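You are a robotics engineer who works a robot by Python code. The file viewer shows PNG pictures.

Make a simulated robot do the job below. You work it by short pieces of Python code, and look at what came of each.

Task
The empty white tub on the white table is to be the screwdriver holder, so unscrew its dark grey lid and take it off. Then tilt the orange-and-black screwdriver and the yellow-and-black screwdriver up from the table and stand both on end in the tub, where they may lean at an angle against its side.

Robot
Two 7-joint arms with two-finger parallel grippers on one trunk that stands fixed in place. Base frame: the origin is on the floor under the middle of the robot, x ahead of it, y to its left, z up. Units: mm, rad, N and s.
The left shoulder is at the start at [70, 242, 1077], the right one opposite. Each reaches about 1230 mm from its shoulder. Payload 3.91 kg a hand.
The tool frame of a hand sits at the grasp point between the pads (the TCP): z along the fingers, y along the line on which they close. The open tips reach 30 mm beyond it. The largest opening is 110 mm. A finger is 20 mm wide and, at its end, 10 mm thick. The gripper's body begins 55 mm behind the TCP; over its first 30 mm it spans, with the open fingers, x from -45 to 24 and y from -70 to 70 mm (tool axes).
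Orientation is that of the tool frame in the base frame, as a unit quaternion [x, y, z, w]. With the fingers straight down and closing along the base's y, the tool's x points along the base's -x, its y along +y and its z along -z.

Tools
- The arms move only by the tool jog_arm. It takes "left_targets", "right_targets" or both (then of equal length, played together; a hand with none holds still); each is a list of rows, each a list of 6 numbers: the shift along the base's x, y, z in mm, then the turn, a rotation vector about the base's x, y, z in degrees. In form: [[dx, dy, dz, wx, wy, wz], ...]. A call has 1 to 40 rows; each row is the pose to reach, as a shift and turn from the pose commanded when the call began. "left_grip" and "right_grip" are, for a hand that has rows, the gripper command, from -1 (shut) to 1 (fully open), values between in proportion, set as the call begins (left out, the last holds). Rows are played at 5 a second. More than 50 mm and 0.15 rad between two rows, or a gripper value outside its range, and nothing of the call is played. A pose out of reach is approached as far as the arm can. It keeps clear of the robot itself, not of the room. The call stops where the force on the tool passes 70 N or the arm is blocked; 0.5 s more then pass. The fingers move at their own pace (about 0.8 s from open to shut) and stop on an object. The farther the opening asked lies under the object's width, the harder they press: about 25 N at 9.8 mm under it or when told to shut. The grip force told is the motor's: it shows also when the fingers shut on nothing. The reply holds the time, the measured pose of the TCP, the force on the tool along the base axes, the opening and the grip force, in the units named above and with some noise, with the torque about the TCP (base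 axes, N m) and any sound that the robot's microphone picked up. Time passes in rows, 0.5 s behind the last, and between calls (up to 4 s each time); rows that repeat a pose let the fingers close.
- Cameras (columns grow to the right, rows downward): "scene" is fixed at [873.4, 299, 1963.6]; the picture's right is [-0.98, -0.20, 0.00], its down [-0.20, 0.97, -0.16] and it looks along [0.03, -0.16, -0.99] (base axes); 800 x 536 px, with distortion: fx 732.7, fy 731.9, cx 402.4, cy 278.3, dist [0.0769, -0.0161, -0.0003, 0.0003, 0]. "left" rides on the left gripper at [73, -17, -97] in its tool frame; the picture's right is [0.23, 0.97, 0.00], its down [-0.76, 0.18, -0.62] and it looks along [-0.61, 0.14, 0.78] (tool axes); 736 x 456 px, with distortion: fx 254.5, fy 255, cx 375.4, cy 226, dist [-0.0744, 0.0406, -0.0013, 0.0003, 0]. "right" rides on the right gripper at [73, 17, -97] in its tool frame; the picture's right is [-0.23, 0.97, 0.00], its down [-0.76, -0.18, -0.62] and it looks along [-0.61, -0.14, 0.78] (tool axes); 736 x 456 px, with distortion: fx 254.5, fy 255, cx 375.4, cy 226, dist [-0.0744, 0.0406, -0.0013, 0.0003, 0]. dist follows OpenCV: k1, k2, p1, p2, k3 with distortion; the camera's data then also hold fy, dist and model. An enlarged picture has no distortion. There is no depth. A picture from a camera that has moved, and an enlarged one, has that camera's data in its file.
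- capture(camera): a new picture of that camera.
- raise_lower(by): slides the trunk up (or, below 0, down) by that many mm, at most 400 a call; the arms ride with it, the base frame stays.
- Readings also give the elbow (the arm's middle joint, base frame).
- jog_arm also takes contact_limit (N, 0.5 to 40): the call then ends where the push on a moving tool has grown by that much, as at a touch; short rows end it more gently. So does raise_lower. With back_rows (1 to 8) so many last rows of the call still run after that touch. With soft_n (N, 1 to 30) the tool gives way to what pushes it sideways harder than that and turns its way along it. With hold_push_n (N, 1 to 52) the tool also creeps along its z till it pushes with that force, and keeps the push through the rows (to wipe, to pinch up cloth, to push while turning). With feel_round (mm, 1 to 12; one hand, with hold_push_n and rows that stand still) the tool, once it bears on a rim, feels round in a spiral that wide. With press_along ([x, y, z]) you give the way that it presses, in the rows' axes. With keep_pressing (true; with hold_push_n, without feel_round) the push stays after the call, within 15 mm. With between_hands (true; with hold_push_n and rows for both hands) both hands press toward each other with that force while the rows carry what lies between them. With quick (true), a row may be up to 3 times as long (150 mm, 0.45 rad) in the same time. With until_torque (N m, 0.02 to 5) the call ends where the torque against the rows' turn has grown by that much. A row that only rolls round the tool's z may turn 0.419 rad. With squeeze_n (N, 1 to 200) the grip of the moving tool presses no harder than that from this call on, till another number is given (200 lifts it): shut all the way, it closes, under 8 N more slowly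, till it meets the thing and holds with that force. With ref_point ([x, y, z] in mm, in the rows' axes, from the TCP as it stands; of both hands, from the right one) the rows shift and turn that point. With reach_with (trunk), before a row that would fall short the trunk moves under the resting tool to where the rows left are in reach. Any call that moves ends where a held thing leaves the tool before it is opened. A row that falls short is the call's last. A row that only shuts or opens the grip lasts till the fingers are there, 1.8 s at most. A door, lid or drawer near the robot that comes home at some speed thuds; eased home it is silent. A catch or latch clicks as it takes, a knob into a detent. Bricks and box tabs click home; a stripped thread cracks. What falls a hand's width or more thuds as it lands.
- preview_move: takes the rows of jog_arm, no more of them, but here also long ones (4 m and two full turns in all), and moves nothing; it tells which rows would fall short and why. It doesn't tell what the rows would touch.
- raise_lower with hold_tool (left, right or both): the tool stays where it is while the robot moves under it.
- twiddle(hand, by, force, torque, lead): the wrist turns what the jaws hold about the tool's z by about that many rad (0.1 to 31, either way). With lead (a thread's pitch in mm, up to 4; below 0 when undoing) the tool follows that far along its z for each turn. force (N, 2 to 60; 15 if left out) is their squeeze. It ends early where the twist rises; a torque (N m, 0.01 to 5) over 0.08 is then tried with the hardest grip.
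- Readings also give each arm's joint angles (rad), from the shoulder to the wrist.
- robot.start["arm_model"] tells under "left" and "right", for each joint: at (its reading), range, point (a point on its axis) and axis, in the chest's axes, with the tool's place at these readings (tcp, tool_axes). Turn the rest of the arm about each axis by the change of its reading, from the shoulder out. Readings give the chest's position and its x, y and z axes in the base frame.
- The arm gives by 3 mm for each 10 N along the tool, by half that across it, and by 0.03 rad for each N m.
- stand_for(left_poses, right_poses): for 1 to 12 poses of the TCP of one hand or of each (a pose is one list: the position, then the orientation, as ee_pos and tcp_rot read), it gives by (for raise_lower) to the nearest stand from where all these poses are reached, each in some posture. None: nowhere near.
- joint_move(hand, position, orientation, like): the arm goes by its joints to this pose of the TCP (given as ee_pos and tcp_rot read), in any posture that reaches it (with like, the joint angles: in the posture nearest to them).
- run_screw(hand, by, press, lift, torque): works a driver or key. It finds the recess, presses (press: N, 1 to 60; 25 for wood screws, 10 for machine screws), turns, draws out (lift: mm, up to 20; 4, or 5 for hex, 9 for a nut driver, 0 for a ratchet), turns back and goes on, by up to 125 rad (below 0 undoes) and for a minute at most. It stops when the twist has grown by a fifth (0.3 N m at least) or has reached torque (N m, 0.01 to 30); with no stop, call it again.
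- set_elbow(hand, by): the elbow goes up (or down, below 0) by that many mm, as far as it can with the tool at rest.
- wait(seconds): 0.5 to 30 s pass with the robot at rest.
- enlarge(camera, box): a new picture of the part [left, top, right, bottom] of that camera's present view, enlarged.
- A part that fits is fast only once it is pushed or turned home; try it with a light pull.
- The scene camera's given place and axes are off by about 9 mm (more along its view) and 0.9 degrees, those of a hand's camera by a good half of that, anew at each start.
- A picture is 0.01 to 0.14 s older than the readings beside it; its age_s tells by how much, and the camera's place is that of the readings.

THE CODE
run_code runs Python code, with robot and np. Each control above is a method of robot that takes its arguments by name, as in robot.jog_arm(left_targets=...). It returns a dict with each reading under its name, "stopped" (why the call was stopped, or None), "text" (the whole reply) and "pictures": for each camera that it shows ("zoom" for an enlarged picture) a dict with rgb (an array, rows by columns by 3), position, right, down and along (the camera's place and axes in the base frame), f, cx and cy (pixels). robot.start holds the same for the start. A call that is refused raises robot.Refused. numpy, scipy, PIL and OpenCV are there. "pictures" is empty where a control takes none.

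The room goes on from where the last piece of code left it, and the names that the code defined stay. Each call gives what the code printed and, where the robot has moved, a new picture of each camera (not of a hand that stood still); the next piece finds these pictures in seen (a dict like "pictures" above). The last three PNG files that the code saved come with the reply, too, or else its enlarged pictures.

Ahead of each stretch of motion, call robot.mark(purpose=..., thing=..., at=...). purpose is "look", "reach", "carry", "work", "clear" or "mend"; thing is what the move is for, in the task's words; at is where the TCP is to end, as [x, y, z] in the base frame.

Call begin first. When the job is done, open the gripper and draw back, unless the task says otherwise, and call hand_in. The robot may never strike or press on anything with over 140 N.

Request:
begin()

```text
The code runs in /workdir/runs/start0.
clock: 0.0
left_ee_pos: [545.4, 338.6, 1282.8]
left_tcp_rot: [0.001, 1.0, 0.0, 0.0]
left_force: [-0.6, 0.1, 0.9]
left_torque: [0.06, 0.01, 0.01]
left_finger_gap: 110.1
left_finger_force: 0.1
left_joint angles: [-0.079, 2.302, 0.545, 2.011, 2.396, -1.569, 0.682]
left_elbow: [130.9, 631.3, 1447.1]
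right_ee_pos: [719.1, -172.3, 1252.0]
right_tcp_rot: [0.0, 1.0, -0.002, -0.001]
right_force: [0.0, -0.2, -0.1]
right_torque: [0.02, 0.0, 0.02]
right_finger_gap: 110.0
right_finger_force: 0.1
right_joint angles: [1.888, 0.693, -1.279, 1.702, -1.241, 2.011, -2.023]
right_elbow: [482.7, -561.2, 1225.3]
trunk travel left (down, up): [-522.0, 418.0]
chest position: [8.2, 0.9, 1075.4]
chest axes: [[1.0, 0.0, -0.0077], [0.0, 1.0, -0.0009], [0.0077, 0.0009, 1.0]]
at 0 s; pictures: scene, right, left
```

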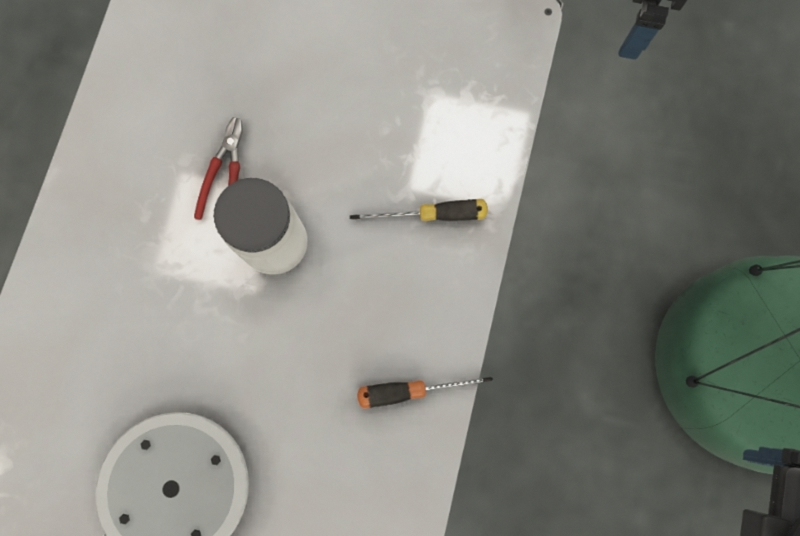

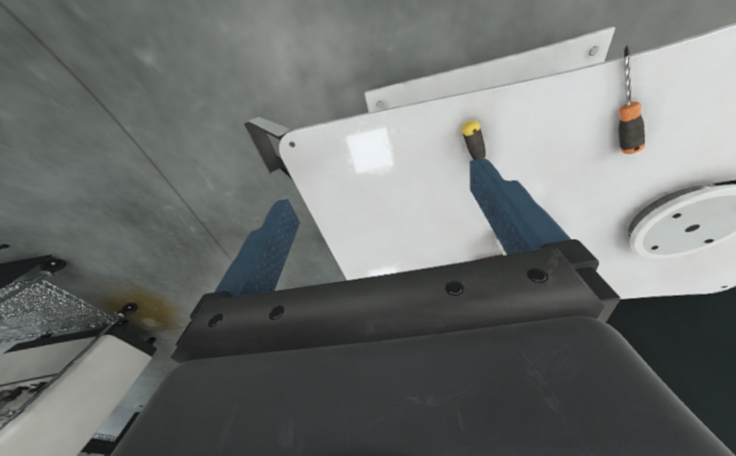

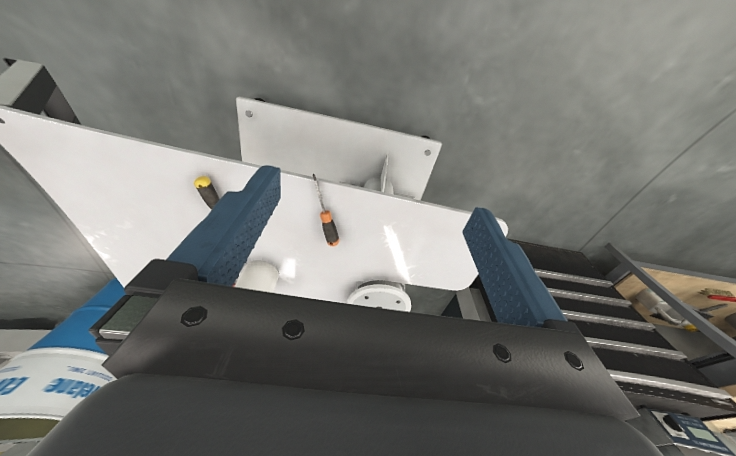

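```python
import json
print({k:(v if k not in('pictures','arm_model') else '..') for k,v in robot.start.items()})
print(robot.start['arm_model'])
for k,p in robot.start['pictures'].items():
    print(k,{a:b for a,b in p.items() if a!='rgb'})
from PIL import Image
Z={}
for n,b in dict(tub=[170,100,370,300],sd1=[330,160,510,260],sd2=[340,340,510,440]).items():
    r=robot.enlarge(camera='scene',box=b); Z[n]=r['pictures']['zoom']
    Image.fromarray(Z[n]['rgb']).save(n+'.png'); print(Z[n]['rgb'].shape,{a:b for a,b in Z[n].items() if a!='rgb'})
```

```text
{'stopped': None, 'text': 'clock: 0.0\nleft_ee_pos: [545.4, 338.6, 1282.8]\nleft_tcp_rot: [0.001, 1.0, 0.0, 0.0]\nleft_force: [-0.6, 0.1, 0.9]\nleft_torque: [0.06, 0.01, 0.01]\nleft_finger_gap: 110.1\nleft_finger_force: 0.1\nleft_joint angles: [-0.079, 2.302, 0.545, 2.011, 2.396, -1.569, 0.682]\nleft_elbow: [130.9, 631.3, 1447.1]\nright_ee_pos: [719.1, -172.3, 1252.0]\nright_tcp_rot: [0.0, 1.0, -0.002, -0.001]\nright_force: [0.0, -0.2, -0.1]\nright_torque: [0.02, 0.0, 0.02]\nright_finger_gap: 110.0\nright_finger_force: 0.1\nright_joint angles: [1.888, 0.693, -1.279, 1.702, -1.241, 2.011, -2.023]\nright_elbow: [482.7, -561.2, 1225.3]\ntrunk travel left (down, up): [-522.0, 418.0]\nchest position: [8.2, 0.9, 1075.4]\nchest axes: [[1.0, 0.0, -0.0077], [0.0, 1.0, -0.0009], [0.0077, 0.0009, 1.0]]', 'clock': 0.0, 'left_ee_pos': [545.4, 338.6, 1282.8], 'left_tcp_rot': [0.001, 1.0, 0.0, 0.0], 'left_force': [-0.6, 0.1, 0.9], 'left_torque': [0.06, 0.01, 0.01], 'left_finger_gap': 110.1, 'left_finger_force': 0.1, 'left_joint angles': [-0.079, 2.302, 0.545, 2.011, 2.396, -1.569, 0.682], 'left_elbow': [130.9, 631.3, 1447.1], 'right_ee_pos': [719.1, -172.3, 1252.0], 'right_tcp_rot': [0.0, 1.0, -0.002, -0.001], 'right_force': [0.0, -0.2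, -0.1], 'right_torque': [0.02, 0.0, 0.02], 'right_finger_gap': 110.0, 'right_finger_force': 0.1, 'right_joint angles': [1.888, 0.693, -1.279, 1.702, -1.241, 2.011, -2.023], 'right_elbow': [482.7, -561.2, 1225.3], 'trunk travel left (down, up)': [-522.0, 418.0], 'chest position': [8.2, 0.9, 1075.4], 'chest axes': [[1.0, 0.0, -0.0077], [0.0, 1.0, -0.0009], [0.0077, 0.0009, 1.0]], 'pictures': '..', 'arm_model': '..'}
{'left': {'at': [-0.07871, 2.30296, 0.54489, 2.0101, 2.39599, -1.56905, 0.68207], 'range': [[-1.15192, 2.96706], [-0.40143, 2.56563], [-2.56563, 2.56563], [0.03491, 2.51327], [-2.86234, 2.86234], [-2.00713, 2.00713], [-3.00197, 3.00197]], 'point': [[61.8, 154.9, 1.3], [61.7, 241.5, 1.4], [69.5, 362.1, 109.7], [120.1, 630.6, 374.4], [259.7, 549.4, 403.3], [523.3, 335.6, 406.4], [524.1, 335.7, 351.4]], 'axis': [[0.0, -1.0, -0.0009], [0.9975, 0.0001, -0.071], [-0.0475, -0.7432, -0.6674], [0.4719, 0.5722, -0.6707], [-0.7766, 0.6299, -0.009], [-0.6298, -0.7767, -0.0103], [-0.0149, -0.0013, 0.9999]], 'slides': [False, False, False, False, False, False, False], 'tcp': [526.1, 335.9, 216.4], 'tool_axes': [[-0.9999, -0.0007, -0.0149], [-0.0007, 1.0, 0.0012], [0.0149, 0.0013, -0.9999]]}, 'right': {'at': [1.8881, 0.69359, -1.2788, 1.70222, -1.24041, 2.01132, -2.02214], 'range': [[-1.15192, 2.96706], [-0.40143, 2.56563], [-2.56563, 2.56563], [0.03491, 2.51327], [-2.86234, 2.86234], [-2.00713, 2.00713], [-3.00197, 3.00197]], 'point': [[61.8, -156.8, 1.1], [61.8, -243.5, 1.0], [180.0, -347.2, 40.7], [474.0, -562.0, 150.9], [565.2, -452.0, 231.3], [697.1, -175.8, 378.2], [697.9, -175.8, 323.2]], 'axis': [[0.0, -1.0, -0.0009], [0.3193, 0.0008, -0.9476], [0.7287, -0.6395, 0.245], [-0.4802, -0.2221, 0.8486], [0.3885, 0.8135, 0.4328], [-0.8997, 0.4364, -0.0125], [0.0143, 0.0008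, -0.9999]], 'slides': [False, False, False, False, False, False, False], 'tcp': [699.9, -175.7, 188.2], 'tool_axes': [[-0.9999, 0.0003, -0.0143], [0.0003, 1.0, 0.0008], [0.0143, 0.0008, -0.9999]]}}
scene {'position': array([ 873.4,  299. , 1963.6]), 'right': array([-0.9797, -0.2006,  0.    ]), 'down': array([-0.1979,  0.9664, -0.1643]), 'along': array([ 0.033 , -0.161 , -0.9864]), 'f': 732.7, 'cx': 402.4, 'cy': 278.3, 'fy': 731.9, 'dist': array([ 0.0769, -0.0161, -0.0003,  0.0003,  0.    ]), 'model': 'radial', 'age_s': 0.079}
right {'position': array([ 646.8, -158. , 1350.2]), 'right': array([ 0.2286,  0.9735, -0.0013]), 'down': array([ 0.7606, -0.1777,  0.6244]), 'along': array([ 0.6077, -0.1437, -0.7811]), 'f': 254.5, 'cx': 375.4, 'cy': 226.0, 'fy': 255.0, 'dist': array([-0.0744,  0.0406, -0.0013,  0.0003,  0.    ]), 'model': 'radial', 'age_s': 0.038}
left {'position': array([ 474.2,  320.9, 1379.2]), 'right': array([-0.2286,  0.9735,  0.0017]), 'down': array([0.7621, 0.1778, 0.6227]), 'along': array([ 0.6059,  0.1436, -0.7825]), 'f': 254.5, 'cx': 375.4, 'cy': 226.0, 'fy': 255.0, 'dist': array([-0.0744,  0.0406, -0.0013,  0.0003,  0.    ]), 'model': 'radial', 'age_s': 0.033}
(538, 800, 3) {'position': array([ 873.4,  299. , 1963.6]), 'right': array([-0.9797, -0.2006,  0.    ]), 'down': array([-0.1979,  0.9664, -0.1643]), 'along': array([ 0.033 , -0.161 , -0.9864]), 'f': 1976.0, 'cx': 754.5, 'cy': 478.9, 'age_s': 0.079}
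(538, 800, 3) {'position': array([ 873.4,  299. , 1963.6]), 'right': array([-0.9797, -0.2006,  0.    ]), 'down': array([-0.1979,  0.9664, -0.1643]), 'along': array([ 0.033 , -0.161 , -0.9864]), 'f': 3261.9, 'cx': 321.8, 'cy': 572.5, 'age_s': 0.079}
(538, 800, 3) {'position': array([ 873.4,  299. , 1963.6]), 'right': array([-0.9797, -0.2006,  0.    ]), 'down': array([-0.1979,  0.9664, -0.1643]), 'along': array([ 0.033 , -0.161 , -0.9864]), 'f': 3453.8, 'cx': 293.7, 'cy': -256.8, 'age_s': 0.079}
at 0 s; pictures: tub.png, sd1.png, sd2.png
```

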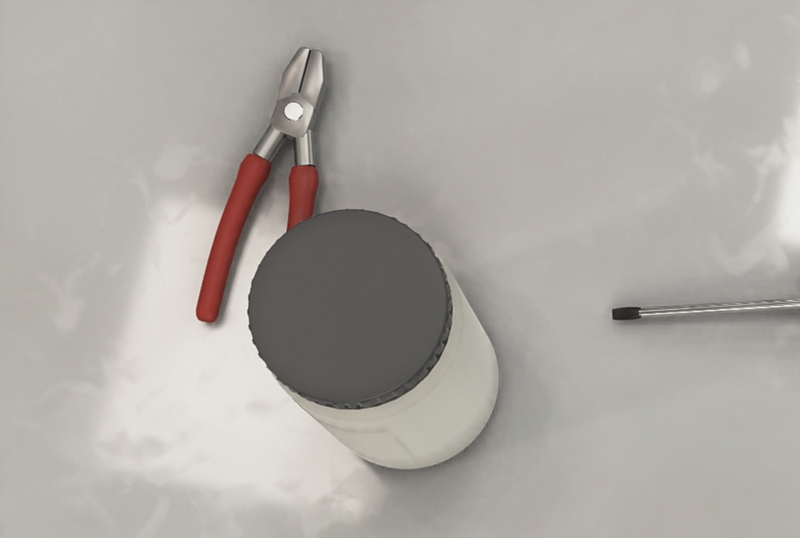

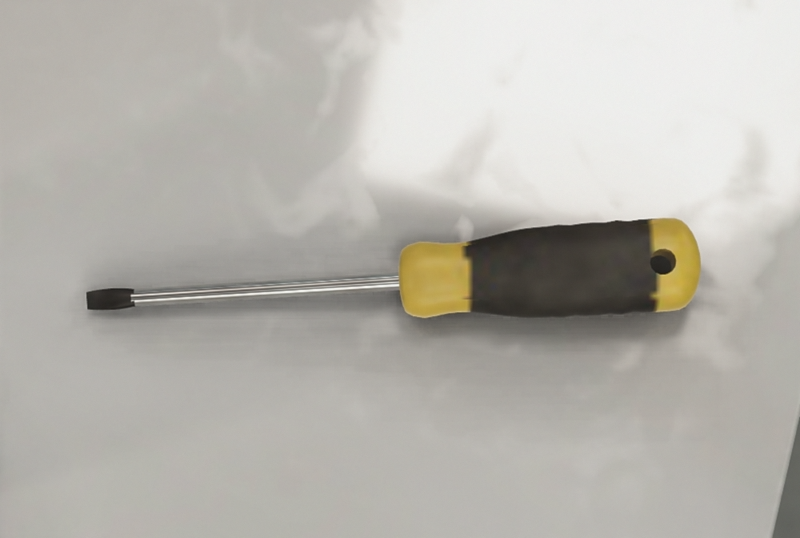

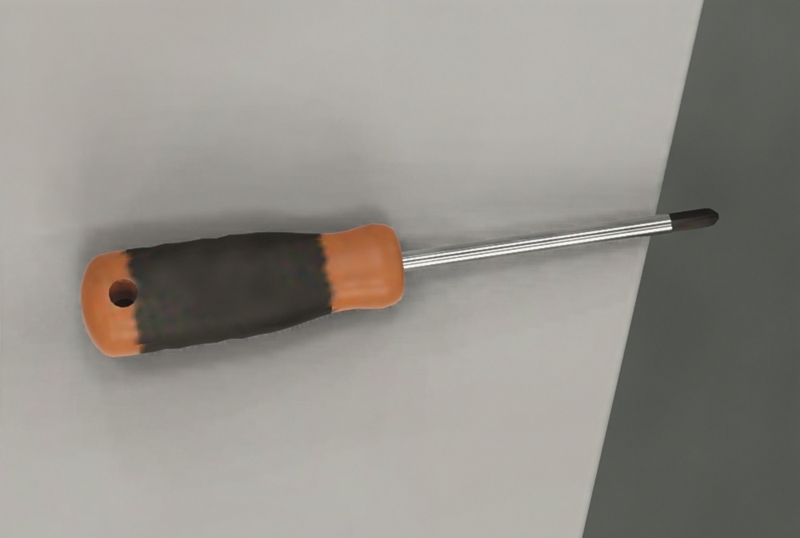

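```python
import cv2
from scipy.spatial.transform import Rotation as Rot
def ray(p,u,v):
    K=np.array([[p['f'],0,p['cx']],[0,p.get('fy',p['f']),p['cy']],[0,0,1.]])
    d=p.get('dist',None)
    if d is None: x,y=(u-p['cx'])/p['f'],(v-p['cy'])/p.get('fy',p['f'])
    else: x,y=cv2.undistortPointsIter(np.array([[[u,v]]],float),K,np.array(d,float),None,None,(3,100,1e-9))[0,0]
    r=x*np.array(p['right'])+y*np.array(p['down'])+np.array(p['along'])
    return np.array(p['position'],float),r/np.linalg.norm(r)
def proj(p,P):
    P=np.atleast_2d(np.array(P,float))-p['position']
    c=np.stack([P@p['right'],P@p['down'],P@p['along']],1)
    K=np.array([[p['f'],0,p['cx']],[0,p.get('fy',p['f']),p['cy']],[0,0,1.]])
    d=p.get('dist',None); d=np.zeros(5) if d is None else np.array(d,float)
    return cv2.projectPoints(c,np.zeros(3),np.zeros(3),K,d)[0][:,0]
def onz(p,u,v,z):
    o,r=ray(p,u,v); return o+r*(z-o[2])/r[2]
def tri(*obs):
    A=np.zeros((3,3));b=np.zeros(3);R=[]
    for p,u,v in obs:
        o,r=ray(p,u,v);M=np.eye(3)-np.outer(r,r);A+=M;b+=M@o;R.append((M,o))
    X=np.linalg.solve(A,b)
    return X.round(1),[round(float(np.linalg.norm(M@(X-o))),1) for M,o in R]
def zoom(cam,box,n):
    r=robot.enlarge(camera=cam,box=box); Z[n]=r['pictures']['zoom']; Image.fromarray(Z[n]['rgb']).save(n+'.png'); return Z[n]
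np.set_printoptions(suppress=True,precision=3)
S0=robot.start['pictures']
zoom('right',[440,30,700,190],'r1');zoom('left',[170,160,430,320],'l1');zoom('right',[250,90,410,190],'r2')
```

```text
at 0 s; pictures: r1.png, l1.png, r2.png
```

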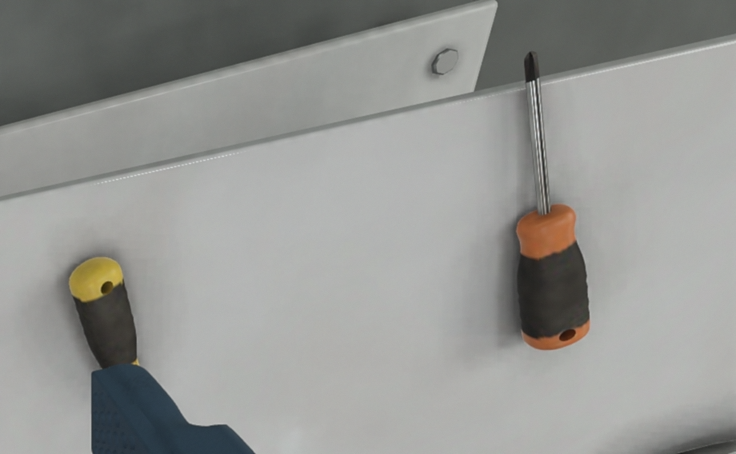

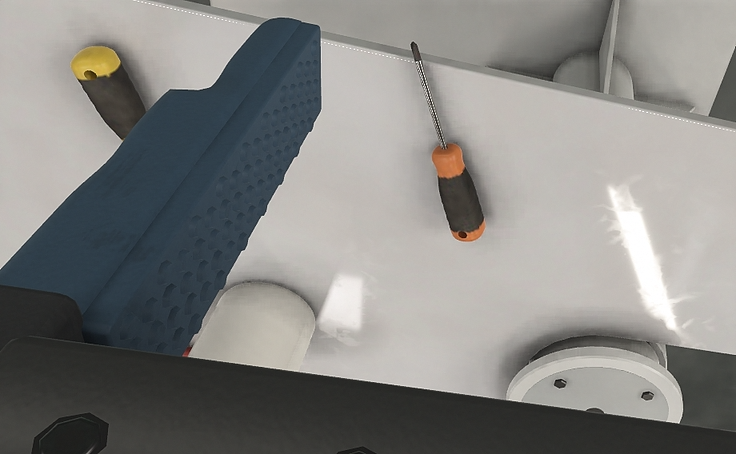

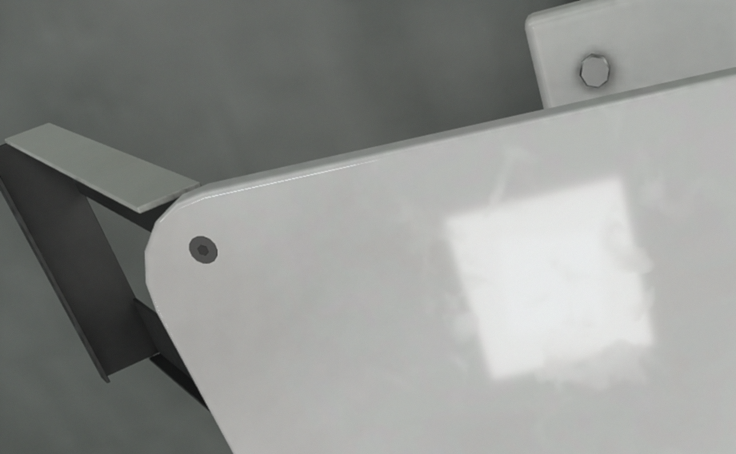

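```python
print('otip',tri((Z['sd2'],719,216),(Z['r1'],531,52),(Z['l1'],413,42)), tri((Z['r1'],531,52),(Z['l1'],413,42)))
print('ohole',tri((Z['sd2'],123,293),(Z['r1'],567,335),(Z['l1'],462,235)),tri((Z['r1'],567,335),(Z['l1'],462,235)))
print('yhole',tri((Z['sd1'],662,262),(Z['r1'],107,287),(Z['l1'],90,75)),tri((Z['r1'],107,287),(Z['l1'],90,75)))
print('screw',tri((S0['scene'],548,12),(Z['r2'],203,249)),tri((S0['scene'],548,12),(Z['r2'],203,249),(S0['left'],1,121)))
print('bolt1',tri((S0['scene'],145.5,444.5),(Z['l1'],560,383),(S0['right'],654,247)),tri((S0['scene'],215.5,460),(Z['l1'],560,383),(S0['right'],677,215)))
zoom('scene',[480,0,620,90],'s2');zoom('scene',[195,160,325,290],'tub2');zoom('left',[210,240,310,300],'l2')
```

```text
otip (array([759. , 239.6, 853.2]), [11.8, 9.7, 7.8]) (array([770.1, 242.4, 840. ]), [2.2, 2.2])
ohole (array([936.7, 303. , 881.9]), [10.0, 9.8, 10.0]) (array([953.8, 310.2, 867. ]), [3.5, 3.5])
yhole (array([829.2,  -7.2, 884.4]), [11.9, 10.0, 9.7]) (array([843.2, -10.1, 869.8]), [3.3, 3.3])
screw (array([ 774.5, -339.2,  896.2]), [7.5, 7.5]) (array([ 781.6, -347.9,  867.2]), [12.3, 10.7, 13.6])
bolt1 (array([1229.3,  448.3,  858.3]), [13.9, 30.3, 28.4]) (array([1121.7,  435.5,  897.9]), [8.3, 12.2, 9.1])
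at 0 s; pictures: s2.png, tub2.png, l2.png
```

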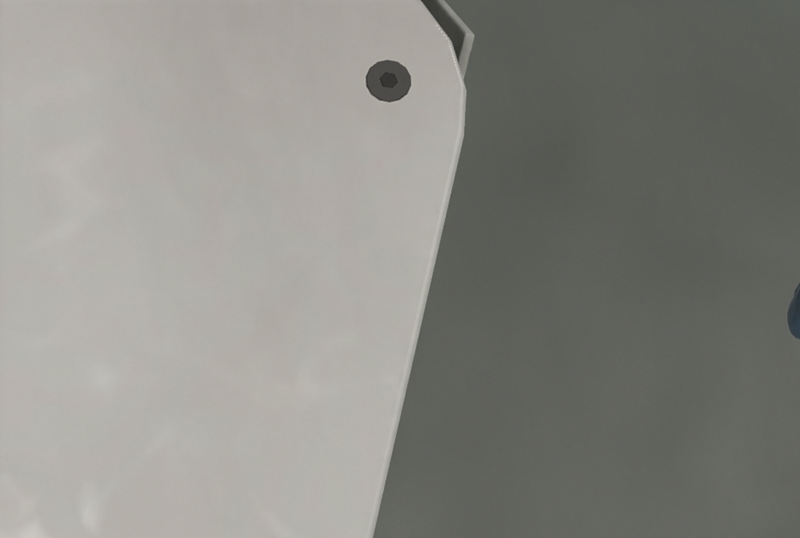

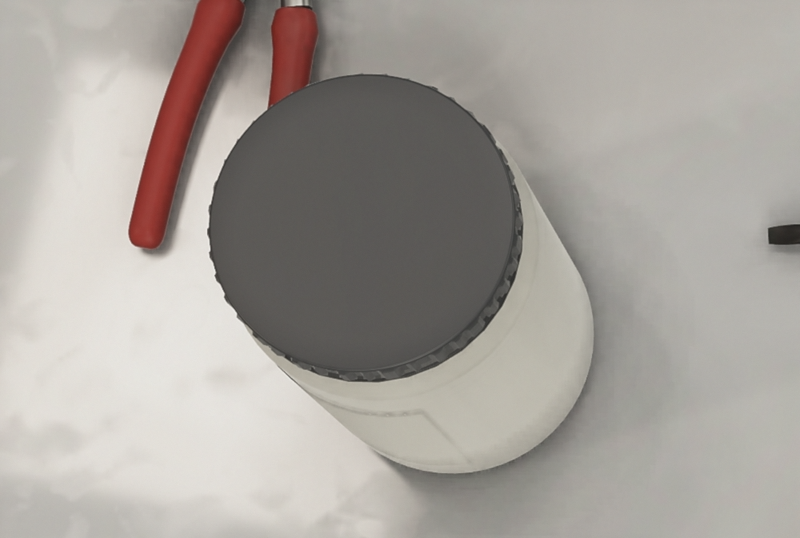

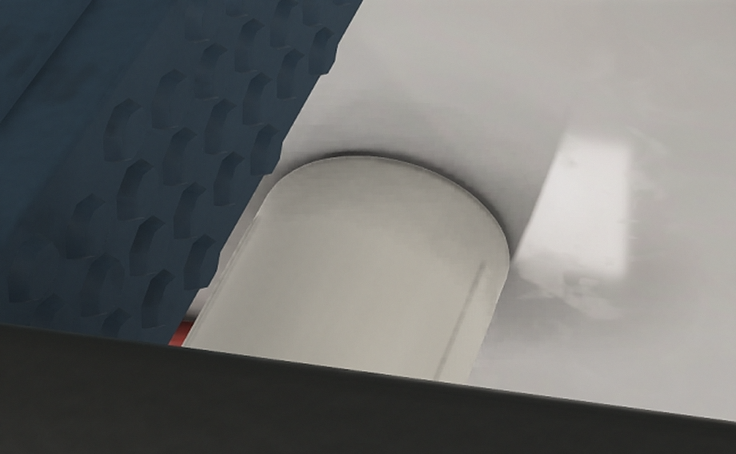

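```python
zoom('scene',[590,0,720,85],'sfr');zoom('scene',[690,420,800,536],'sfl');zoom('scene',[80,400,270,536],'sfl2')
def tcp(r,h):
    return np.array(r[h+'_ee_pos'],float),Rot.from_quat(r[h+'_tcp_rot'])
for h,n in (('right','sfr'),('left','sfl')):
    p,R=tcp(robot.start,h)
    for s in (1,-1):
        print(h,s,proj(Z[n],[p+R.apply([x,s*y,30]) for x in (-10,10) for y in (55,65)]).round(0).tolist())
```

```text
right 1 [[144.0, 266.0], [135.0, 320.0], [259.0, 288.0], [250.0, 341.0]]
right -1 [[241.0, -308.0], [250.0, -359.0], [354.0, -287.0], [363.0, -338.0]]
left 1 [[351.0, 730.0], [344.0, 783.0], [452.0, 752.0], [446.0, 805.0]]
left -1 [[424.0, 167.0], [430.0, 117.0], [523.0, 187.0], [529.0, 138.0]]
at 0 s; pictures: sfr.png, sfl.png, sfl2.png
```

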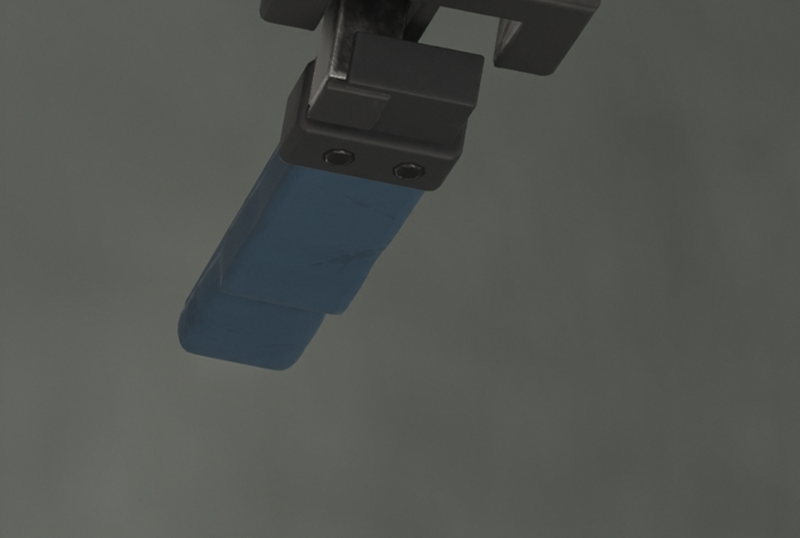

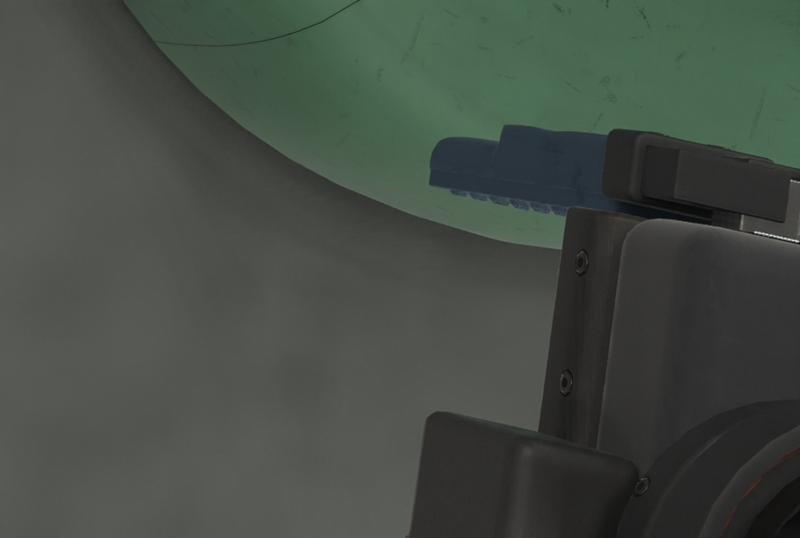

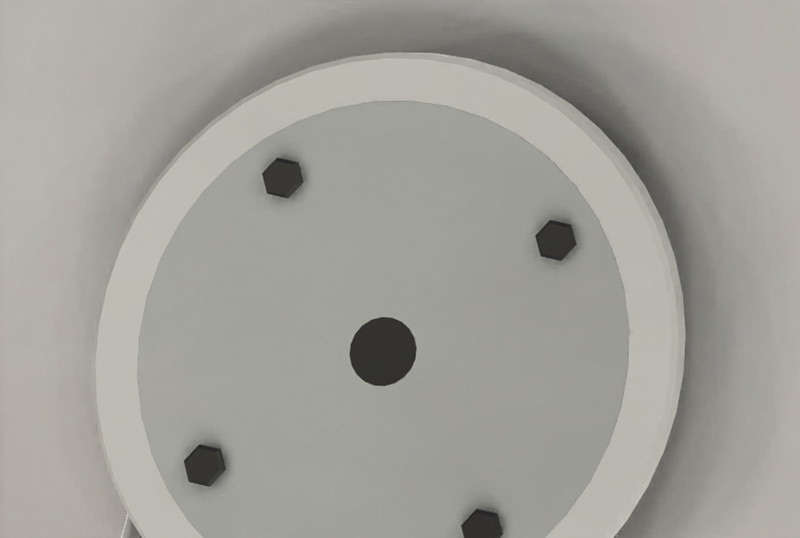

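```python
zoom('right',[610,170,736,270],'r3');zoom('left',[330,270,430,320],'l3');zoom('left',[225,85,455,210],'l4')
```

```text
at 0 s; pictures: r3.png, l3.png, l4.png
```

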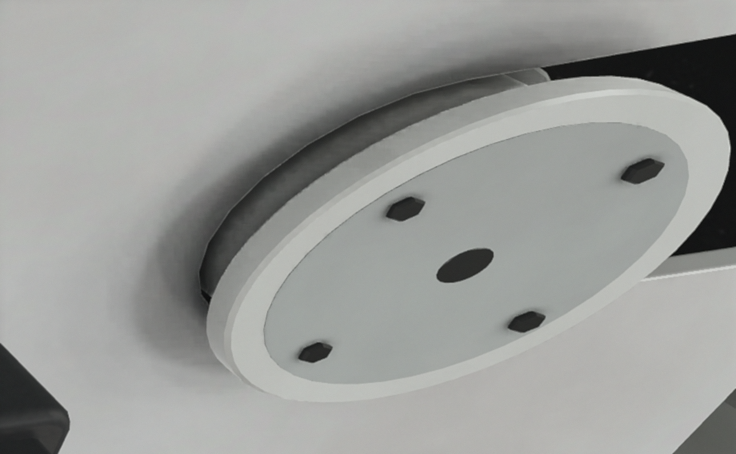

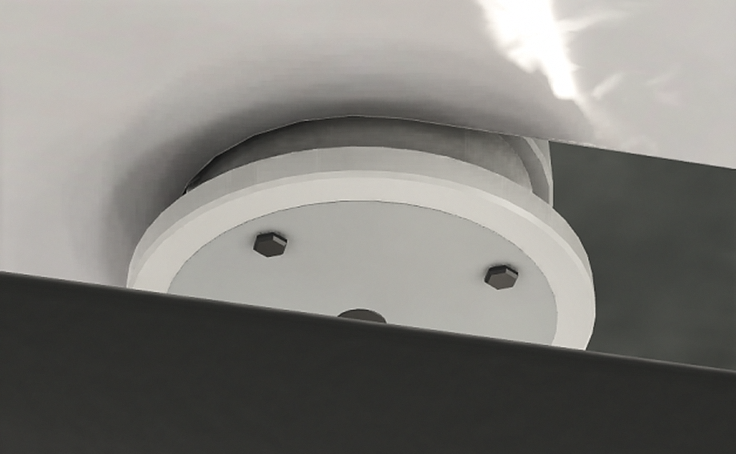

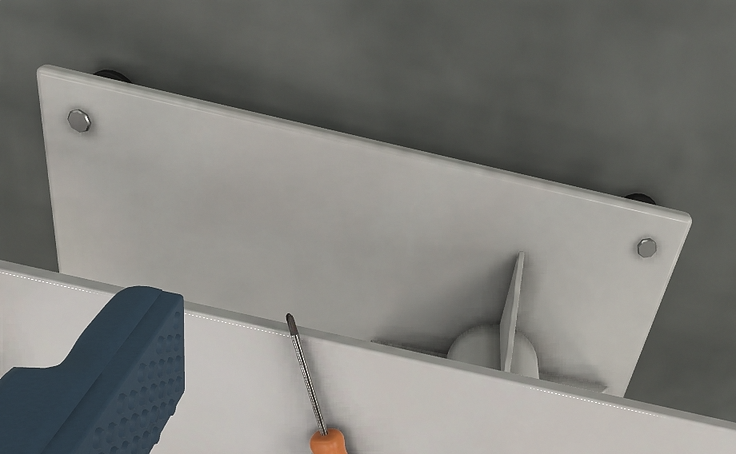

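```python
zoom('right',[200,130,600,330],'rf');zoom('left',[170,140,570,340],'lf');zoom('left',[0,80,100,150],'l5')
for h,n in (('right','rf'),('left','lf')):
    p,R=tcp(robot.start,h)
    for s in (1,-1):
        print(h,s,proj(Z[n],[p+R.apply([x,s*y,30]) for x in (-10,10) for y in (55,65)]).round(0).tolist())
```

```text
right 1 [[506.0, 141.0], [538.0, 135.0], [507.0, 82.0], [543.0, 74.0]]
right -1 [[185.0, 205.0], [159.0, 210.0], [160.0, 157.0], [132.0, 163.0]]
left 1 [[526.0, 190.0], [552.0, 195.0], [553.0, 142.0], [581.0, 148.0]]
left -1 [[204.0, 126.0], [171.0, 120.0], [203.0, 66.0], [167.0, 59.0]]
at 0 s; pictures: rf.png, lf.png, l5.png
```

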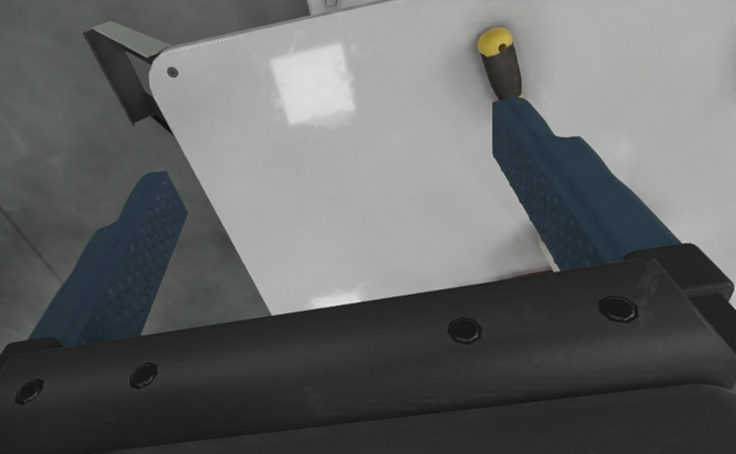

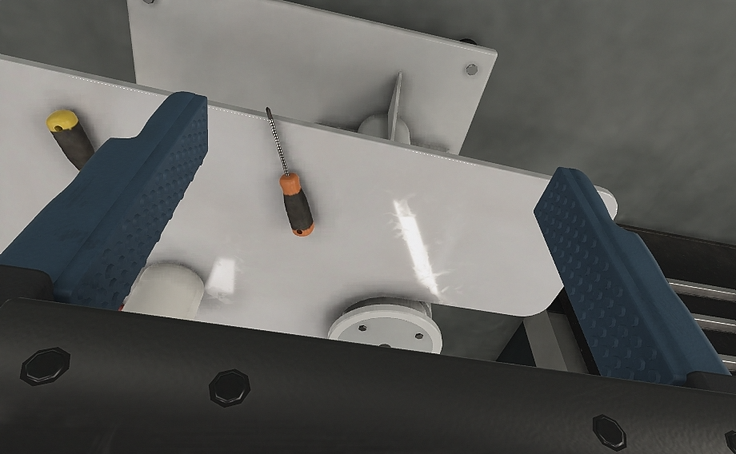

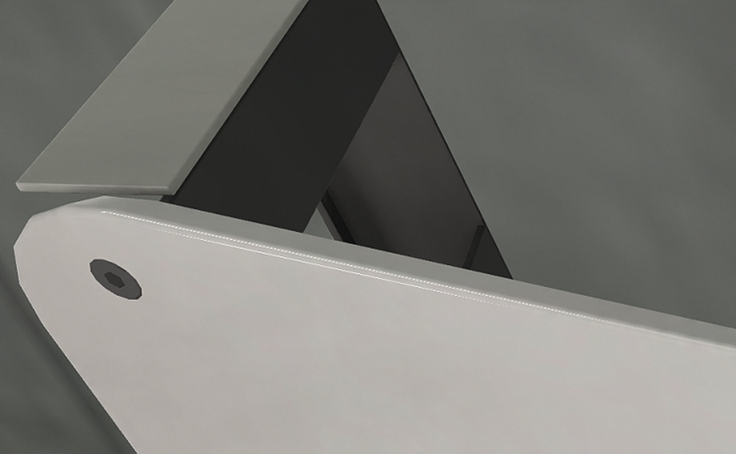

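```python
from scipy.optimize import least_squares
def corr(p,d):
    # d: 3 shift (camera axes), 3 rot (camera axes, rad)
    M=np.stack([p['right'],p['down'],p['along']],1)
    U,_,Vt=np.linalg.svd(M);M=U@Vt
    M2=M@Rot.from_rotvec(d[3:]).as_matrix()
    q=dict(p);q['position']=np.array(p['position'])+M@d[:3];q['right'],q['down'],q['along']=M2.T
    return q
OBS={ # name: list of (cam, pic, u,v, sigma px)
'otip':[('scene',Z['sd2'],719,216),('right',Z['r1'],531,52),('left',Z['l1'],413,42)],
'ohole':[('scene',Z['sd2'],123,293),('right',Z['r1'],567,335),('left',Z['l1'],462,235)],
'yhole':[('scene',Z['sd1'],662,262),('right',Z['r1'],107,287),('left',Z['l1'],90,75)],
'screw':[('scene',Z['s2'],388,80),('right',Z['r2'],203,249),('left',Z['l5'],115,279)],
'b1':[('scene',Z['sfl2'],556,240),('right',Z['r3'],405,210),('left',Z['l3'],269,246)],
'b2':[('scene',Z['sfl2'],282,177),('right',Z['r3'],315,353)],
'b3':[('scene',Z['sfl2'],204,465),('right',Z['r3'],526,323)],
'b4':[('scene',Z['sfl2'],481,529),('right',Z['r3'],642,172),('left',Z['l3'],501,279)],
'bc':[('scene',Z['sfl2'],383,351),('right',Z['r3'],465,265)],
'f1':[('right',Z['r2'],594,70),('left',Z['l4'],79,120)],
'f2':[('right',Z['r1'],445,61),('left',Z['l4'],646,247)],
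}
FING=[('right',Z['rf'],-1,1,492,153),('right',Z['rf'],1,1,493,102),('right',Z['rf'],-1,-1,187,213),('right',Z['rf'],1,-1,165,171),
('left',Z['lf'],-1,1,534,210),('left',Z['lf'],1,1,557,168),('left',Z['lf'],-1,-1,208,151),('left',Z['lf'],1,-1,207,98)]
CI={'scene':0,'right':1,'left':2}
KNOWN=[] # (cam,pic,P,u,v,sig_px)
pr,Rr=tcp(robot.start,'right');pl,Rl=tcp(robot.start,'left')
def BA():
    names=list(OBS)
    x0=np.concatenate([np.zeros(18),[9,30]]+[tri(*[o[1:4] for o in OBS[n]])[0] for n in names])
    def res(x,v=False):
        D=x[:18].reshape(3,6);w,zt=x[18:20];r=[]
        r+=list(D[0]/np.array([5,5,8,.01,.01,.01]))
        for i in(1,2): r+=list(D[i]/np.array([3,3,4,.0055,.0055,.0055]))
        r+=[(w-9)/1,(zt-30)/1]
        for i,n in enumerate(names):
            P=x[20+3*i:23+3*i]
            for c,p,u,vv in OBS[n]:
                e=(proj(corr(p,D[CI[c]]),P)[0]-[u,vv])/p['f']/(0.0008 if c=='scene' else 0.002); r+=list(e)
                if v and np.abs(e).max()>1.8: print(n,c,e)
        for c,p,sx,sy,u,vv in FING:
            p0,R0=(pr,Rr) if c=='right' else (pl,Rl)
            e=(proj(corr(p,D[CI[c]]),p0+R0.apply([sx*w,sy*55,zt]))[0]-[u,vv])/2.5;r+=list(e)
            if v and np.abs(e).max()>1.8: print('fing',c,e)
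        e=(proj(corr(Z['sfr'],D[0]),pr+Rr.apply([0,63.5,zt-2]))[0]-[235,361])/8;r+=list(e)
        if v:print(e)
        e=(proj(corr(Z['sfl'],D[0]),pl+Rl.apply([-w,-55,zt]))[0]-[430,184])/6;r+=list(e)
        if v:print(e)
        for c,p,P,u,vv,s in KNOWN:
            e=(proj(corr(p,D[CI[c]]),P)[0]-[u,vv])/s;r+=list(e)
            if v:print('known',e)
        return np.array(r)
    s=least_squares(res,x0,x_scale='jac');res(s.x,True)
    sd=np.sqrt(np.diag(np.linalg.inv(s.jac.T@s.jac)))
    D=s.x[:18].reshape(3,6);print(D*[1,1,1,57.3,57.3,57.3],s.x[18:20],'cost',s.cost)
    PT={}
    for i,n in enumerate(names): PT[n]=s.x[20+3*i:23+3*i];print(n,PT[n].round(1),sd[20+3*i:23+3*i].round(1))
    return D,PT
D,PT=BA()
def C(c,p): return corr(p,D[CI[c]])
```

```text
[ 0.788 -0.953]
[0.436 0.783]
[[ 3.389 -0.967 -8.655  0.043 -0.703 -0.706]
 [ 1.027 -1.762 -7.794  0.508  0.05  -0.007]
 [-0.256 -7.436  0.258  0.212 -0.481  0.255]] [ 9.238 29.868] cost 14.01711903280363
otip [755.4 239.1 852.3] [1.6 1.3 3.2]
ohole [934.9 303.8 878.2] [2.1 1.5 3.5]
yhole [828.4  -9.  877.7] [1.7 1.2 3.2]
screw [ 784.1 -365.8  844.5] [2.  2.9 4.9]
b1 [1122.8  437.8  894. ] [3.1 2.1 4.2]
b2 [1225.5  438.   894. ] [3.7 2.4 4.6]
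b3 [1225.8  540.8  893.9] [4.  2.9 4.9]
b4 [1123.3  540.5  894. ] [3.4 2.6 4.5]
bc [1174.   489.5  891.8] [3.5 2.5 4.6]
f1 [ 904.5 -197.8  128.6] [ 5.3  4.8 16.1]
f2 [902.9 686.6 133.8] [ 5.7  8.2 17. ]
at 0 s; pictures: none, as the robot has not moved
```

```python
ZT=845
t2=C('scene',Z['tub2']);l2=C('left',Z['l2'])
def circfit(P):
    P=np.array(P);A=np.c_[2*P[:,:2],np.ones(len(P))];s=np.linalg.lstsq(A,(P[:,:2]**2).sum(1),rcond=None)[0]
    r=np.sqrt(s[2]+s[0]**2+s[1]**2);return s[:2].round(1),round(r,1),np.std(np.linalg.norm(P[:,:2]-s[:2],axis=1)).round(2)
top=[(362,75),(300,89),(250,124),(220,172),(210,230),(225,295),(270,349),(345,372),(420,357),(480,309),(513,240),(505,170),(470,115),(420,85)]
bot=[(594,325),(585,380),(555,428),(510,461),(455,473),(410,467)]
bl=[(290,174),(320,160),(360,156),(420,168),(470,196),(500,230),(510,262)]
for z in (845,850,855): print(z,circfit([onz(t2,*q,z) for q in bot]),circfit([onz(l2,*q,z) for q in bl]))
for z in (960,980,990,1000,1010,1020,1040): print(z,circfit([onz(t2,*q,z) for q in top]))
y=C('scene',Z['sd1']);o=C('scene',Z['sd2'])
for n,q,z in [('tip',(87,299),852),('neck',(400,280),858),('blk',(470,277),859),('blk2',(655,265),861),('end',(701,263),861),('w1',(600,223),861),('w2',(605,315),861),('c1',(420,242),858),('c2',(423,317),858)]: print('y',n,onz(y,*q,z).round(1))
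for n,q,z in [('tip',(719,216),852),('neck',(403,262),858),('blk',(327,273),859),('blk2',(135,301),861),('end',(82,306),861),('w1',(200,238),861),('w2',(214,343),861)]: print('o',n,onz(o,*q,z).round(1))
s=C('scene',S0['scene'])
for n,q in dict(pl1=(198,217),pl2=(236,118),pl3=(234,170),e1=(445,535),e2=(520,200),e3=(0,295),e4=(110,0),fl=(170,410)).items(): print(n,onz(s,*q,848).round(0))
```

```text
845 (array([1132. ,  102.3]), np.float64(52.9), np.float64(0.14)) (array([1136.8,  102.3]), np.float64(51.8), np.float64(0.52))
850 (array([1130.8,  103.2]), np.float64(52.7), np.float64(0.14)) (array([1130.5,  104.3]), np.float64(51.3), np.float64(0.52))
855 (array([1129.6,  104.1]), np.float64(52.5), np.float64(0.14)) (array([1124.2,  106.4]), np.float64(50.8), np.float64(0.51))
960 (array([1146.7,   90.4]), np.float64(52.6), np.float64(0.38))
980 (array([1141.2,   94.5]), np.float64(51.5), np.float64(0.38))
990 (array([1138.5,   96.6]), np.float64(51.0), np.float64(0.37))
1000 (array([1135.8,   98.6]), np.float64(50.5), np.float64(0.37))
1010 (array([1133. ,  100.7]), np.float64(50.0), np.float64(0.37))
1020 (array([1130.3,  102.7]), np.float64(49.4), np.float64(0.36))
1040 (array([1124.8,  106.9]), np.float64(48.4), np.float64(0.35))
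y tip [1023.4   39.9  852. ]
y neck [916.5  11.3 858. ]
y blk [892.6   5.3 859. ]
y blk2 [830.1 -12.2 861. ]
y end [814.5 -16.3 861. ]
y w1 [852. -23. 861.]
y w2 [843.6   9.2 861. ]
y c1 [912.5  -3.7 858. ]
y c2 [905.8  22.6 858. ]
o tip [754.8 239.3 852. ]
o neck [850.9 275.4 858. ]
o blk [873.8 284.  859. ]
o blk2 [931.6 305.7 861. ]
o end [947.7 310.9 861. ]
o w1 [915.7 282.  861. ]
o w2 [904.2 313.2 861. ]
pl1 [1257.   90.  848.]
pl2 [1239.  -81.  848.]
pl3 [1221.    4.  848.]
e1 [779. 475. 848.]
e2 [767. -45. 848.]
e3 [1516.  274.  848.]
e4 [1487. -231.  848.]
fl [1219.  388.  848.]
at 0 s; pictures: none, as the robot has not moved
```

```python
def ori(yaw,pitch,camtop):
    # tool z points along yaw (deg), pitched below the horizontal by pitch (deg)
    a,b=np.radians([yaw,pitch]);z=np.array([np.cos(a)*np.cos(b),np.sin(a)*np.cos(b),-np.sin(b)])
    y=np.array([-np.sin(a),np.cos(a),0.])*(-1 if camtop else 1)
    return Rot.from_matrix(np.stack([np.cross(y,z),y,z],1))
def pose(p,R): return [float(v) for v in p]+[float(v) for v in R.as_quat()]
for x in (1131,1110,1095,1086,1075,1060,1040):
    r=robot.stand_for(left_poses=[pose([x,109,1033],ori(0,90,False))]);print(x,r['text'])
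print(robot.stand_for(right_poses=[pose([1122,95,935],ori(40,0,True))])['text'])
r=robot.preview_move(left_targets=[[1086-545.4,109-338.6,1033-1282.8,0,0,0]]);print(r)
```

```text
1131 by: None
1110 by: None
1095 by: None
1086 by: None
1075 by: None
1060 by: None
1040 by: 100.0
by: -100.0
{'stopped': None, 'text': 'left hand would fall short: row 1 (row 1: joint 1, 2 at its end (1 is at the shoulder); short by 232.0 mm and 0.0 rad; another posture of the arm reaches the last pose; with reach_with the robot looks for a place from which the rows are in reach)', 'left hand would fall short': 'row 1 (row 1: joint 1, 2 at its end (1 is at the shoulder); short by 232.0 mm and 0.0 rad; another posture of the arm reaches the last pose; with reach_with the robot looks for a place from which the rows are in reach)', 'pictures': {}}
at 0 s; pictures: scene
```

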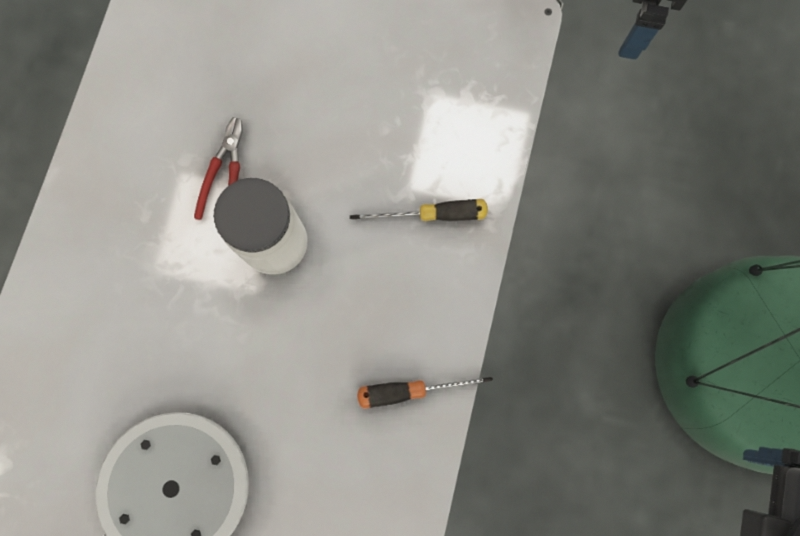

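```python
AM=robot.start['arm_model']
ST=dict(robot.start)
def chest(st=None):
    st=st or ST
    return np.array(st['chest position'],float),np.array(st['chest axes'],float).T
def fk(h,q,dz=0,full=False):
    m=AM[h];Rm=np.eye(3);t=np.zeros(3);pts=[];ax=[]
    for i in range(7):
        a=np.array(m['axis'][i]);a=a/np.linalg.norm(a);p=np.array(m['point'][i])
        pts.append(Rm@p+t);ax.append(Rm@a)
        Ri=cv2.Rodrigues(a*(q[i]-m['at'][i]))[0]
        t=t+Rm@(p-Ri@p);Rm=Rm@Ri
    c,Cm=chest();c=c+[0,0,dz]
    P=c+Cm@(Rm@np.array(m['tcp'])+t);Rt=Cm@Rm@np.array(m['tool_axes']).T
    if full: return P,Rt,np.array([c+Cm@p for p in pts]),np.array([Cm@a for a in ax])
    return P,Rt
for h in ('left','right'): print(fk(h,ST[h+'_joint angles']),ST[h+'_ee_pos'])
def ik(h,P,R,q0,dz=0,w=2.0):
    lo,hi=np.array(AM[h]['range']).T;q0=np.clip(q0,lo+1e-3,hi-1e-3);Rm=R.as_matrix()
    def f(q):
        p,r=fk(h,q,dz);return np.r_[p-P,300*cv2.Rodrigues(r@Rm.T)[0].ravel(),w*(q-q0)]
    s=least_squares(f,q0,bounds=(lo,hi),max_nfev=60);return s.x,np.linalg.norm(s.fun[:6])
rng=np.random.default_rng(0)
def sols(h,P,R,dz=0,n=30):
    lo,hi=np.array(AM[h]['range']).T;out=[]
    for i in range(n):
        q,e=ik(h,np.array(P,float),R,rng.uniform(lo,hi),dz,0.05)
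        if e<1: out.append(q)
    for q in sorted(out,key=lambda q:q[0]): print(q.round(2),fk(h,q,dz,True)[2][3].round(0))
print('L');sols('left',[1086,109,1033],ori(0,90,False),100)
print('R');sols('right',[1122,95,935],ori(40,0,True),100)
```

```text
(array([ 535.754,  337.013, 1286.927]), array([[-1.   , -0.   ,  0.007],
       [-0.   ,  1.   , -0.   ],
       [-0.007, -0.   , -1.   ]])) [545.4, 338.6, 1282.8]
(array([ 709.748, -174.278, 1258.231]), array([[-1.   , -0.001,  0.007],
       [-0.001,  1.   , -0.   ],
       [-0.007, -0.   , -1.   ]])) [719.1, -172.3, 1252.0]
L
[ 1.43  0.02 -0.68  0.5   0.7  -1.82  0.3 ] [ 610.  231. 1128.]
[ 1.48  0.07 -0.95  0.5   0.98 -1.77  0.35] [ 611.  248. 1146.]
[ 1.54  0.1  -1.24  0.5  -1.88  1.7  -2.76] [ 612.  261. 1170.]
[ 1.56  0.1  -1.31  0.5   1.34 -1.68  0.39] [ 612.  263. 1177.]
[ 1.58  0.11 -1.41  0.5  -1.71  1.66 -2.75] [ 612.  265. 1186.]
[ 1.6   0.11 -1.5   0.5  -1.62  1.63 -2.75] [ 611.  266. 1195.]
[ 1.65  0.11 -1.71  0.5   1.72 -1.58  0.39] [ 610.  265. 1214.]
[ 1.72  0.09 -2.03  0.5  -1.11  1.5  -2.78] [ 608.  256. 1243.]
[ 1.75  0.07 -2.16  0.5   2.16 -1.47  0.35] [ 607.  250. 1253.]
[ 1.79 -0.31  2.34  0.5  -2.29 -1.44 -0.07] [ 587.  104. 1263.]
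[ 1.81 -0.28  2.51  0.5  -2.45 -1.41 -0.04] [ 588.  115. 1273.]
R
[ 0.85 -0.28  0.07  0.93  1.01 -0.62  1.96] [486. -94. 862.]
[ 0.86 -0.32  0.15  0.93 -2.18  0.65 -1.23] [483. -76. 867.]
[ 0.86 -0.17 -0.17  0.93  1.15 -0.51  2.06] [ 496. -145.  856.]
[ 0.88 -0.4   0.32  0.93  0.86 -0.72  1.84] [479. -44. 881.]
[ 0.88 -0.08 -0.36  0.93  1.27 -0.41  2.15] [ 508. -187.  861.]
[ 0.91 -0.02 -0.49  0.93 -1.79  0.35 -0.95] [ 516. -212.  869.]
[ 0.94  0.02 -0.6   0.93  1.43 -0.29  2.22] [ 524. -234.  880.]
[ 0.94  0.03 -0.62  0.93  1.44 -0.28  2.23] [ 525. -237.  882.]
[ 1.06  0.15 -0.98  0.93  1.86 -0.11  2.15] [ 551. -290.  930.]
[ 1.07  0.15 -1.    0.93  1.92 -0.09  2.12] [ 552. -293.  934.]
[ 1.1   0.17 -1.07  0.93 -0.96  0.06 -1.23] [ 557. -301.  946.]
[ 1.11  0.17 -1.1   0.93  2.37 -0.05  1.75] [ 559. -303.  951.]
[ 1.11  0.17 -1.1   0.93  2.38 -0.05  1.74] [ 559. -304.  951.]
[ 1.16  0.2  -1.22  0.93 -2.54 -0.05  0.49] [ 567. -313.  973.]
[ 1.17  0.2  -1.25  0.93 -2.3  -0.06  0.28] [ 569. -315.  978.]
[ 1.17  0.2  -1.26  0.93  0.89  0.06 -2.91] [ 570. -316.  979.]
[ 1.25  0.22 -1.44  0.93 -1.74 -0.14 -0.12] [ 580. -323. 1012.]
[ 1.27  0.22 -1.48  0.93  1.47  0.16  3.  ] [ 583. -324. 1022.]
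[ 1.27  0.22 -1.49  0.93  1.47  0.16  3.  ] [ 583. -324. 1022.]
[ 1.27  0.22 -1.49  0.93  1.47  0.16  3.  ] [ 583. -324. 1022.]
[ 1.37  0.22 -1.7   0.93 -1.48 -0.26 -0.14] [ 594. -323. 1064.]
at 0 s; pictures: none, as the robot has not moved
```

```python
def chain(h,q,poses,dz):
    P0,R0=fk(h,q,dz);R0=Rot.from_matrix(R0)
    for n,P,R in poses:
        P=np.array(P,float);rv=(R*R0.inv()).as_rotvec();em=0
        for t in np.linspace(0,1,16)[1:]:
            q,e=ik(h,P0+(P-P0)*t,Rot.from_rotvec(rv*t)*R0,q,dz,np.array([4,4,4,2,1,1,1])*1.5);em=max(em,e)
        pts=fk(h,q,dz,True)[2]
        print(n,q.round(2),'err',round(em,1),'elb',pts[3].round(0),'wr',pts[5].round(0));P0,R0=P,R
    return q
def roll(R,a): return R*Rot.from_rotvec([0,0,np.radians(a)])
for sgn in (1,-1):
  chain('right',np.array(ST['right_joint angles']),[('hold',pr,Rr),('mid',[850,-60,1100],roll(ori(8,50,False),90)),('pre',[1020,73,958],ori(15,7,True)),('tub',[1120,100,945],ori(15,7,True)),('pull',[1075,106,945],ori(15,7,True)),('back',[975,80,960],ori(15,7,True)),('yel',[825,-13,877],ori(15,45,True)),('up',[900,0,1100],roll(ori(15,45,True),sgn*90)),('over',[1070,100,1220],ori(25,45,False)),('in',[1070,100,1050],ori(25,45,False))],120);print()
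chain('left',np.array([1.9,0.3,-2.2,1.0,2.2,-1.5,0.4]),[('hov',[980,140,1150],ori(0,90,False)),('lid',[1086,109,1033],ori(0,90,False)),('lift',[1086,109,1070],ori(0,90,False)),('put',[980,215,880],ori(0,90,False)),('or',[932,305,879],ori(20,120,False)),('over',[1070,115,1220],ori(-10,30,False)),('in',[1070,115,1040],ori(-10,30,False))],120)
```

```text
hold [ 1.76  0.75 -1.35  1.82 -1.34  1.88 -2.02] err 0.0 elb [ 482. -583. 1285.] wr [ 719. -171. 1442.]
mid [ 1.58  0.63 -1.49  1.86 -2.16  1.33 -0.43] err 0.0 elb [ 528. -533. 1204.] wr [ 729.  -77. 1246.]
pre [ 0.58 -0.4   0.05  1.39 -2.86  0.55 -0.6 ] err 43.1 elb [374. -33. 800.] wr [847.  -4. 961.]
tub [ 0.81 -0.4   0.14  0.99 -2.86  0.37 -0.64] err 38.8 elb [456. -36. 877.] wr [946.  32. 953.]
pull [ 0.7  -0.4   0.06  1.16 -2.86  0.43 -0.6 ] err 37.0 elb [419. -34. 838.] wr [903.  31. 949.]
back [ 0.5  -0.4  -0.01  1.51 -2.86  0.59 -0.58] err 46.6 elb [339. -31. 776.] wr [804.  -3. 959.]
yel [ 1.79  0.44 -2.22  1.86 -2.51  0.84  1.72] err 67.9 elb [ 564. -447. 1283.] wr [ 695.  -48. 1011.]
up [ 1.97  0.46 -2.03  1.73 -2.04  0.87  2.85] err 0.0 elb [ 536. -455. 1374.] wr [ 770.  -35. 1234.]
over [ 1.24 -0.22 -0.2   1.02 -2.86  1.48  3.  ] err 34.9 elb [ 580. -118. 1062.] wr [ 962.   23. 1354.]
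in [ 1.03 -0.19 -0.26  1.08 -2.86  1.33  3.  ] err 34.8 elb [ 543. -133.  955.] wr [ 961.   23. 1182.]

hold [ 1.76  0.75 -1.35  1.82 -1.34  1.88 -2.02] err 0.0 elb [ 482. -583. 1285.] wr [ 719. -171. 1442.]
mid [ 1.58  0.63 -1.49  1.86 -2.16  1.33 -0.43] err 0.0 elb [ 528. -533. 1204.] wr [ 729.  -77. 1246.]
pre [ 0.58 -0.4   0.05  1.39 -2.86  0.55 -0.6 ] err 43.1 elb [374. -33. 800.] wr [847.  -4. 961.]
tub [ 0.81 -0.4   0.14  0.99 -2.86  0.37 -0.64] err 38.8 elb [456. -36. 877.] wr [946.  32. 953.]
pull [ 0.7  -0.4   0.06  1.16 -2.86  0.43 -0.6 ] err 37.0 elb [419. -34. 838.] wr [903.  31. 949.]
back [ 0.5  -0.4  -0.01  1.51 -2.86  0.59 -0.58] err 46.6 elb [339. -31. 776.] wr [804.  -3. 959.]
yel [ 1.79  0.44 -2.22  1.86 -2.51  0.84  1.72] err 67.9 elb [ 564. -447. 1283.] wr [ 695.  -48. 1011.]
up [ 2.08  0.4  -2.18  1.73 -1.99  0.75 -0.22] err 0.0 elb [ 525. -427. 1425.] wr [ 770.  -35. 1234.]
over [ 2.01  0.12 -2.1   1.05 -1.32  0.69 -2.63] err 0.0 elb [ 568. -277. 1408.] wr [ 948.   43. 1354.]
in [ 1.85  0.13 -2.15  1.11 -1.56  0.55 -2.43] err 0.0 elb [ 594. -281. 1328.] wr [ 948.   43. 1184.]

hov [ 2.01  0.33 -2.16  1.09  2.15 -1.41  0.59] err 0.0 elb [ 550.  390. 1400.] wr [ 980.  140. 1340.]
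lid [ 1.74  0.07 -2.19  0.51  2.18 -1.44  0.35] err 0.0 elb [ 608.  250. 1266.] wr [1086.  109. 1223.]
lift [ 1.77  0.07 -2.16  0.49  2.17 -1.49  0.34] err 0.0 elb [ 606.  248. 1281.] wr [1086.  109. 1260.]
put [ 1.74  0.42 -2.19  1.13  1.97 -1.15  0.57] err 0.0 elb [ 572.  436. 1258.] wr [ 980.  215. 1070.]
or [ 1.67  0.46 -2.22  0.9   2.36 -1.59  0.61] err 0.0 elb [ 569.  454. 1223.] wr [1021.  337. 1044.]
over [ 2.01  0.47 -2.07  1.37  1.09 -0.64  1.14] err 0.0 elb [ 527.  460. 1391.] wr [ 908.  144. 1315.]
in [ 1.83  0.46 -2.13  1.39  0.72 -0.58  1.46] err 0.0 elb [ 556.  456. 1306.] wr [ 908.  144. 1135.]
at 0 s; pictures: none, as the robot has not moved
```

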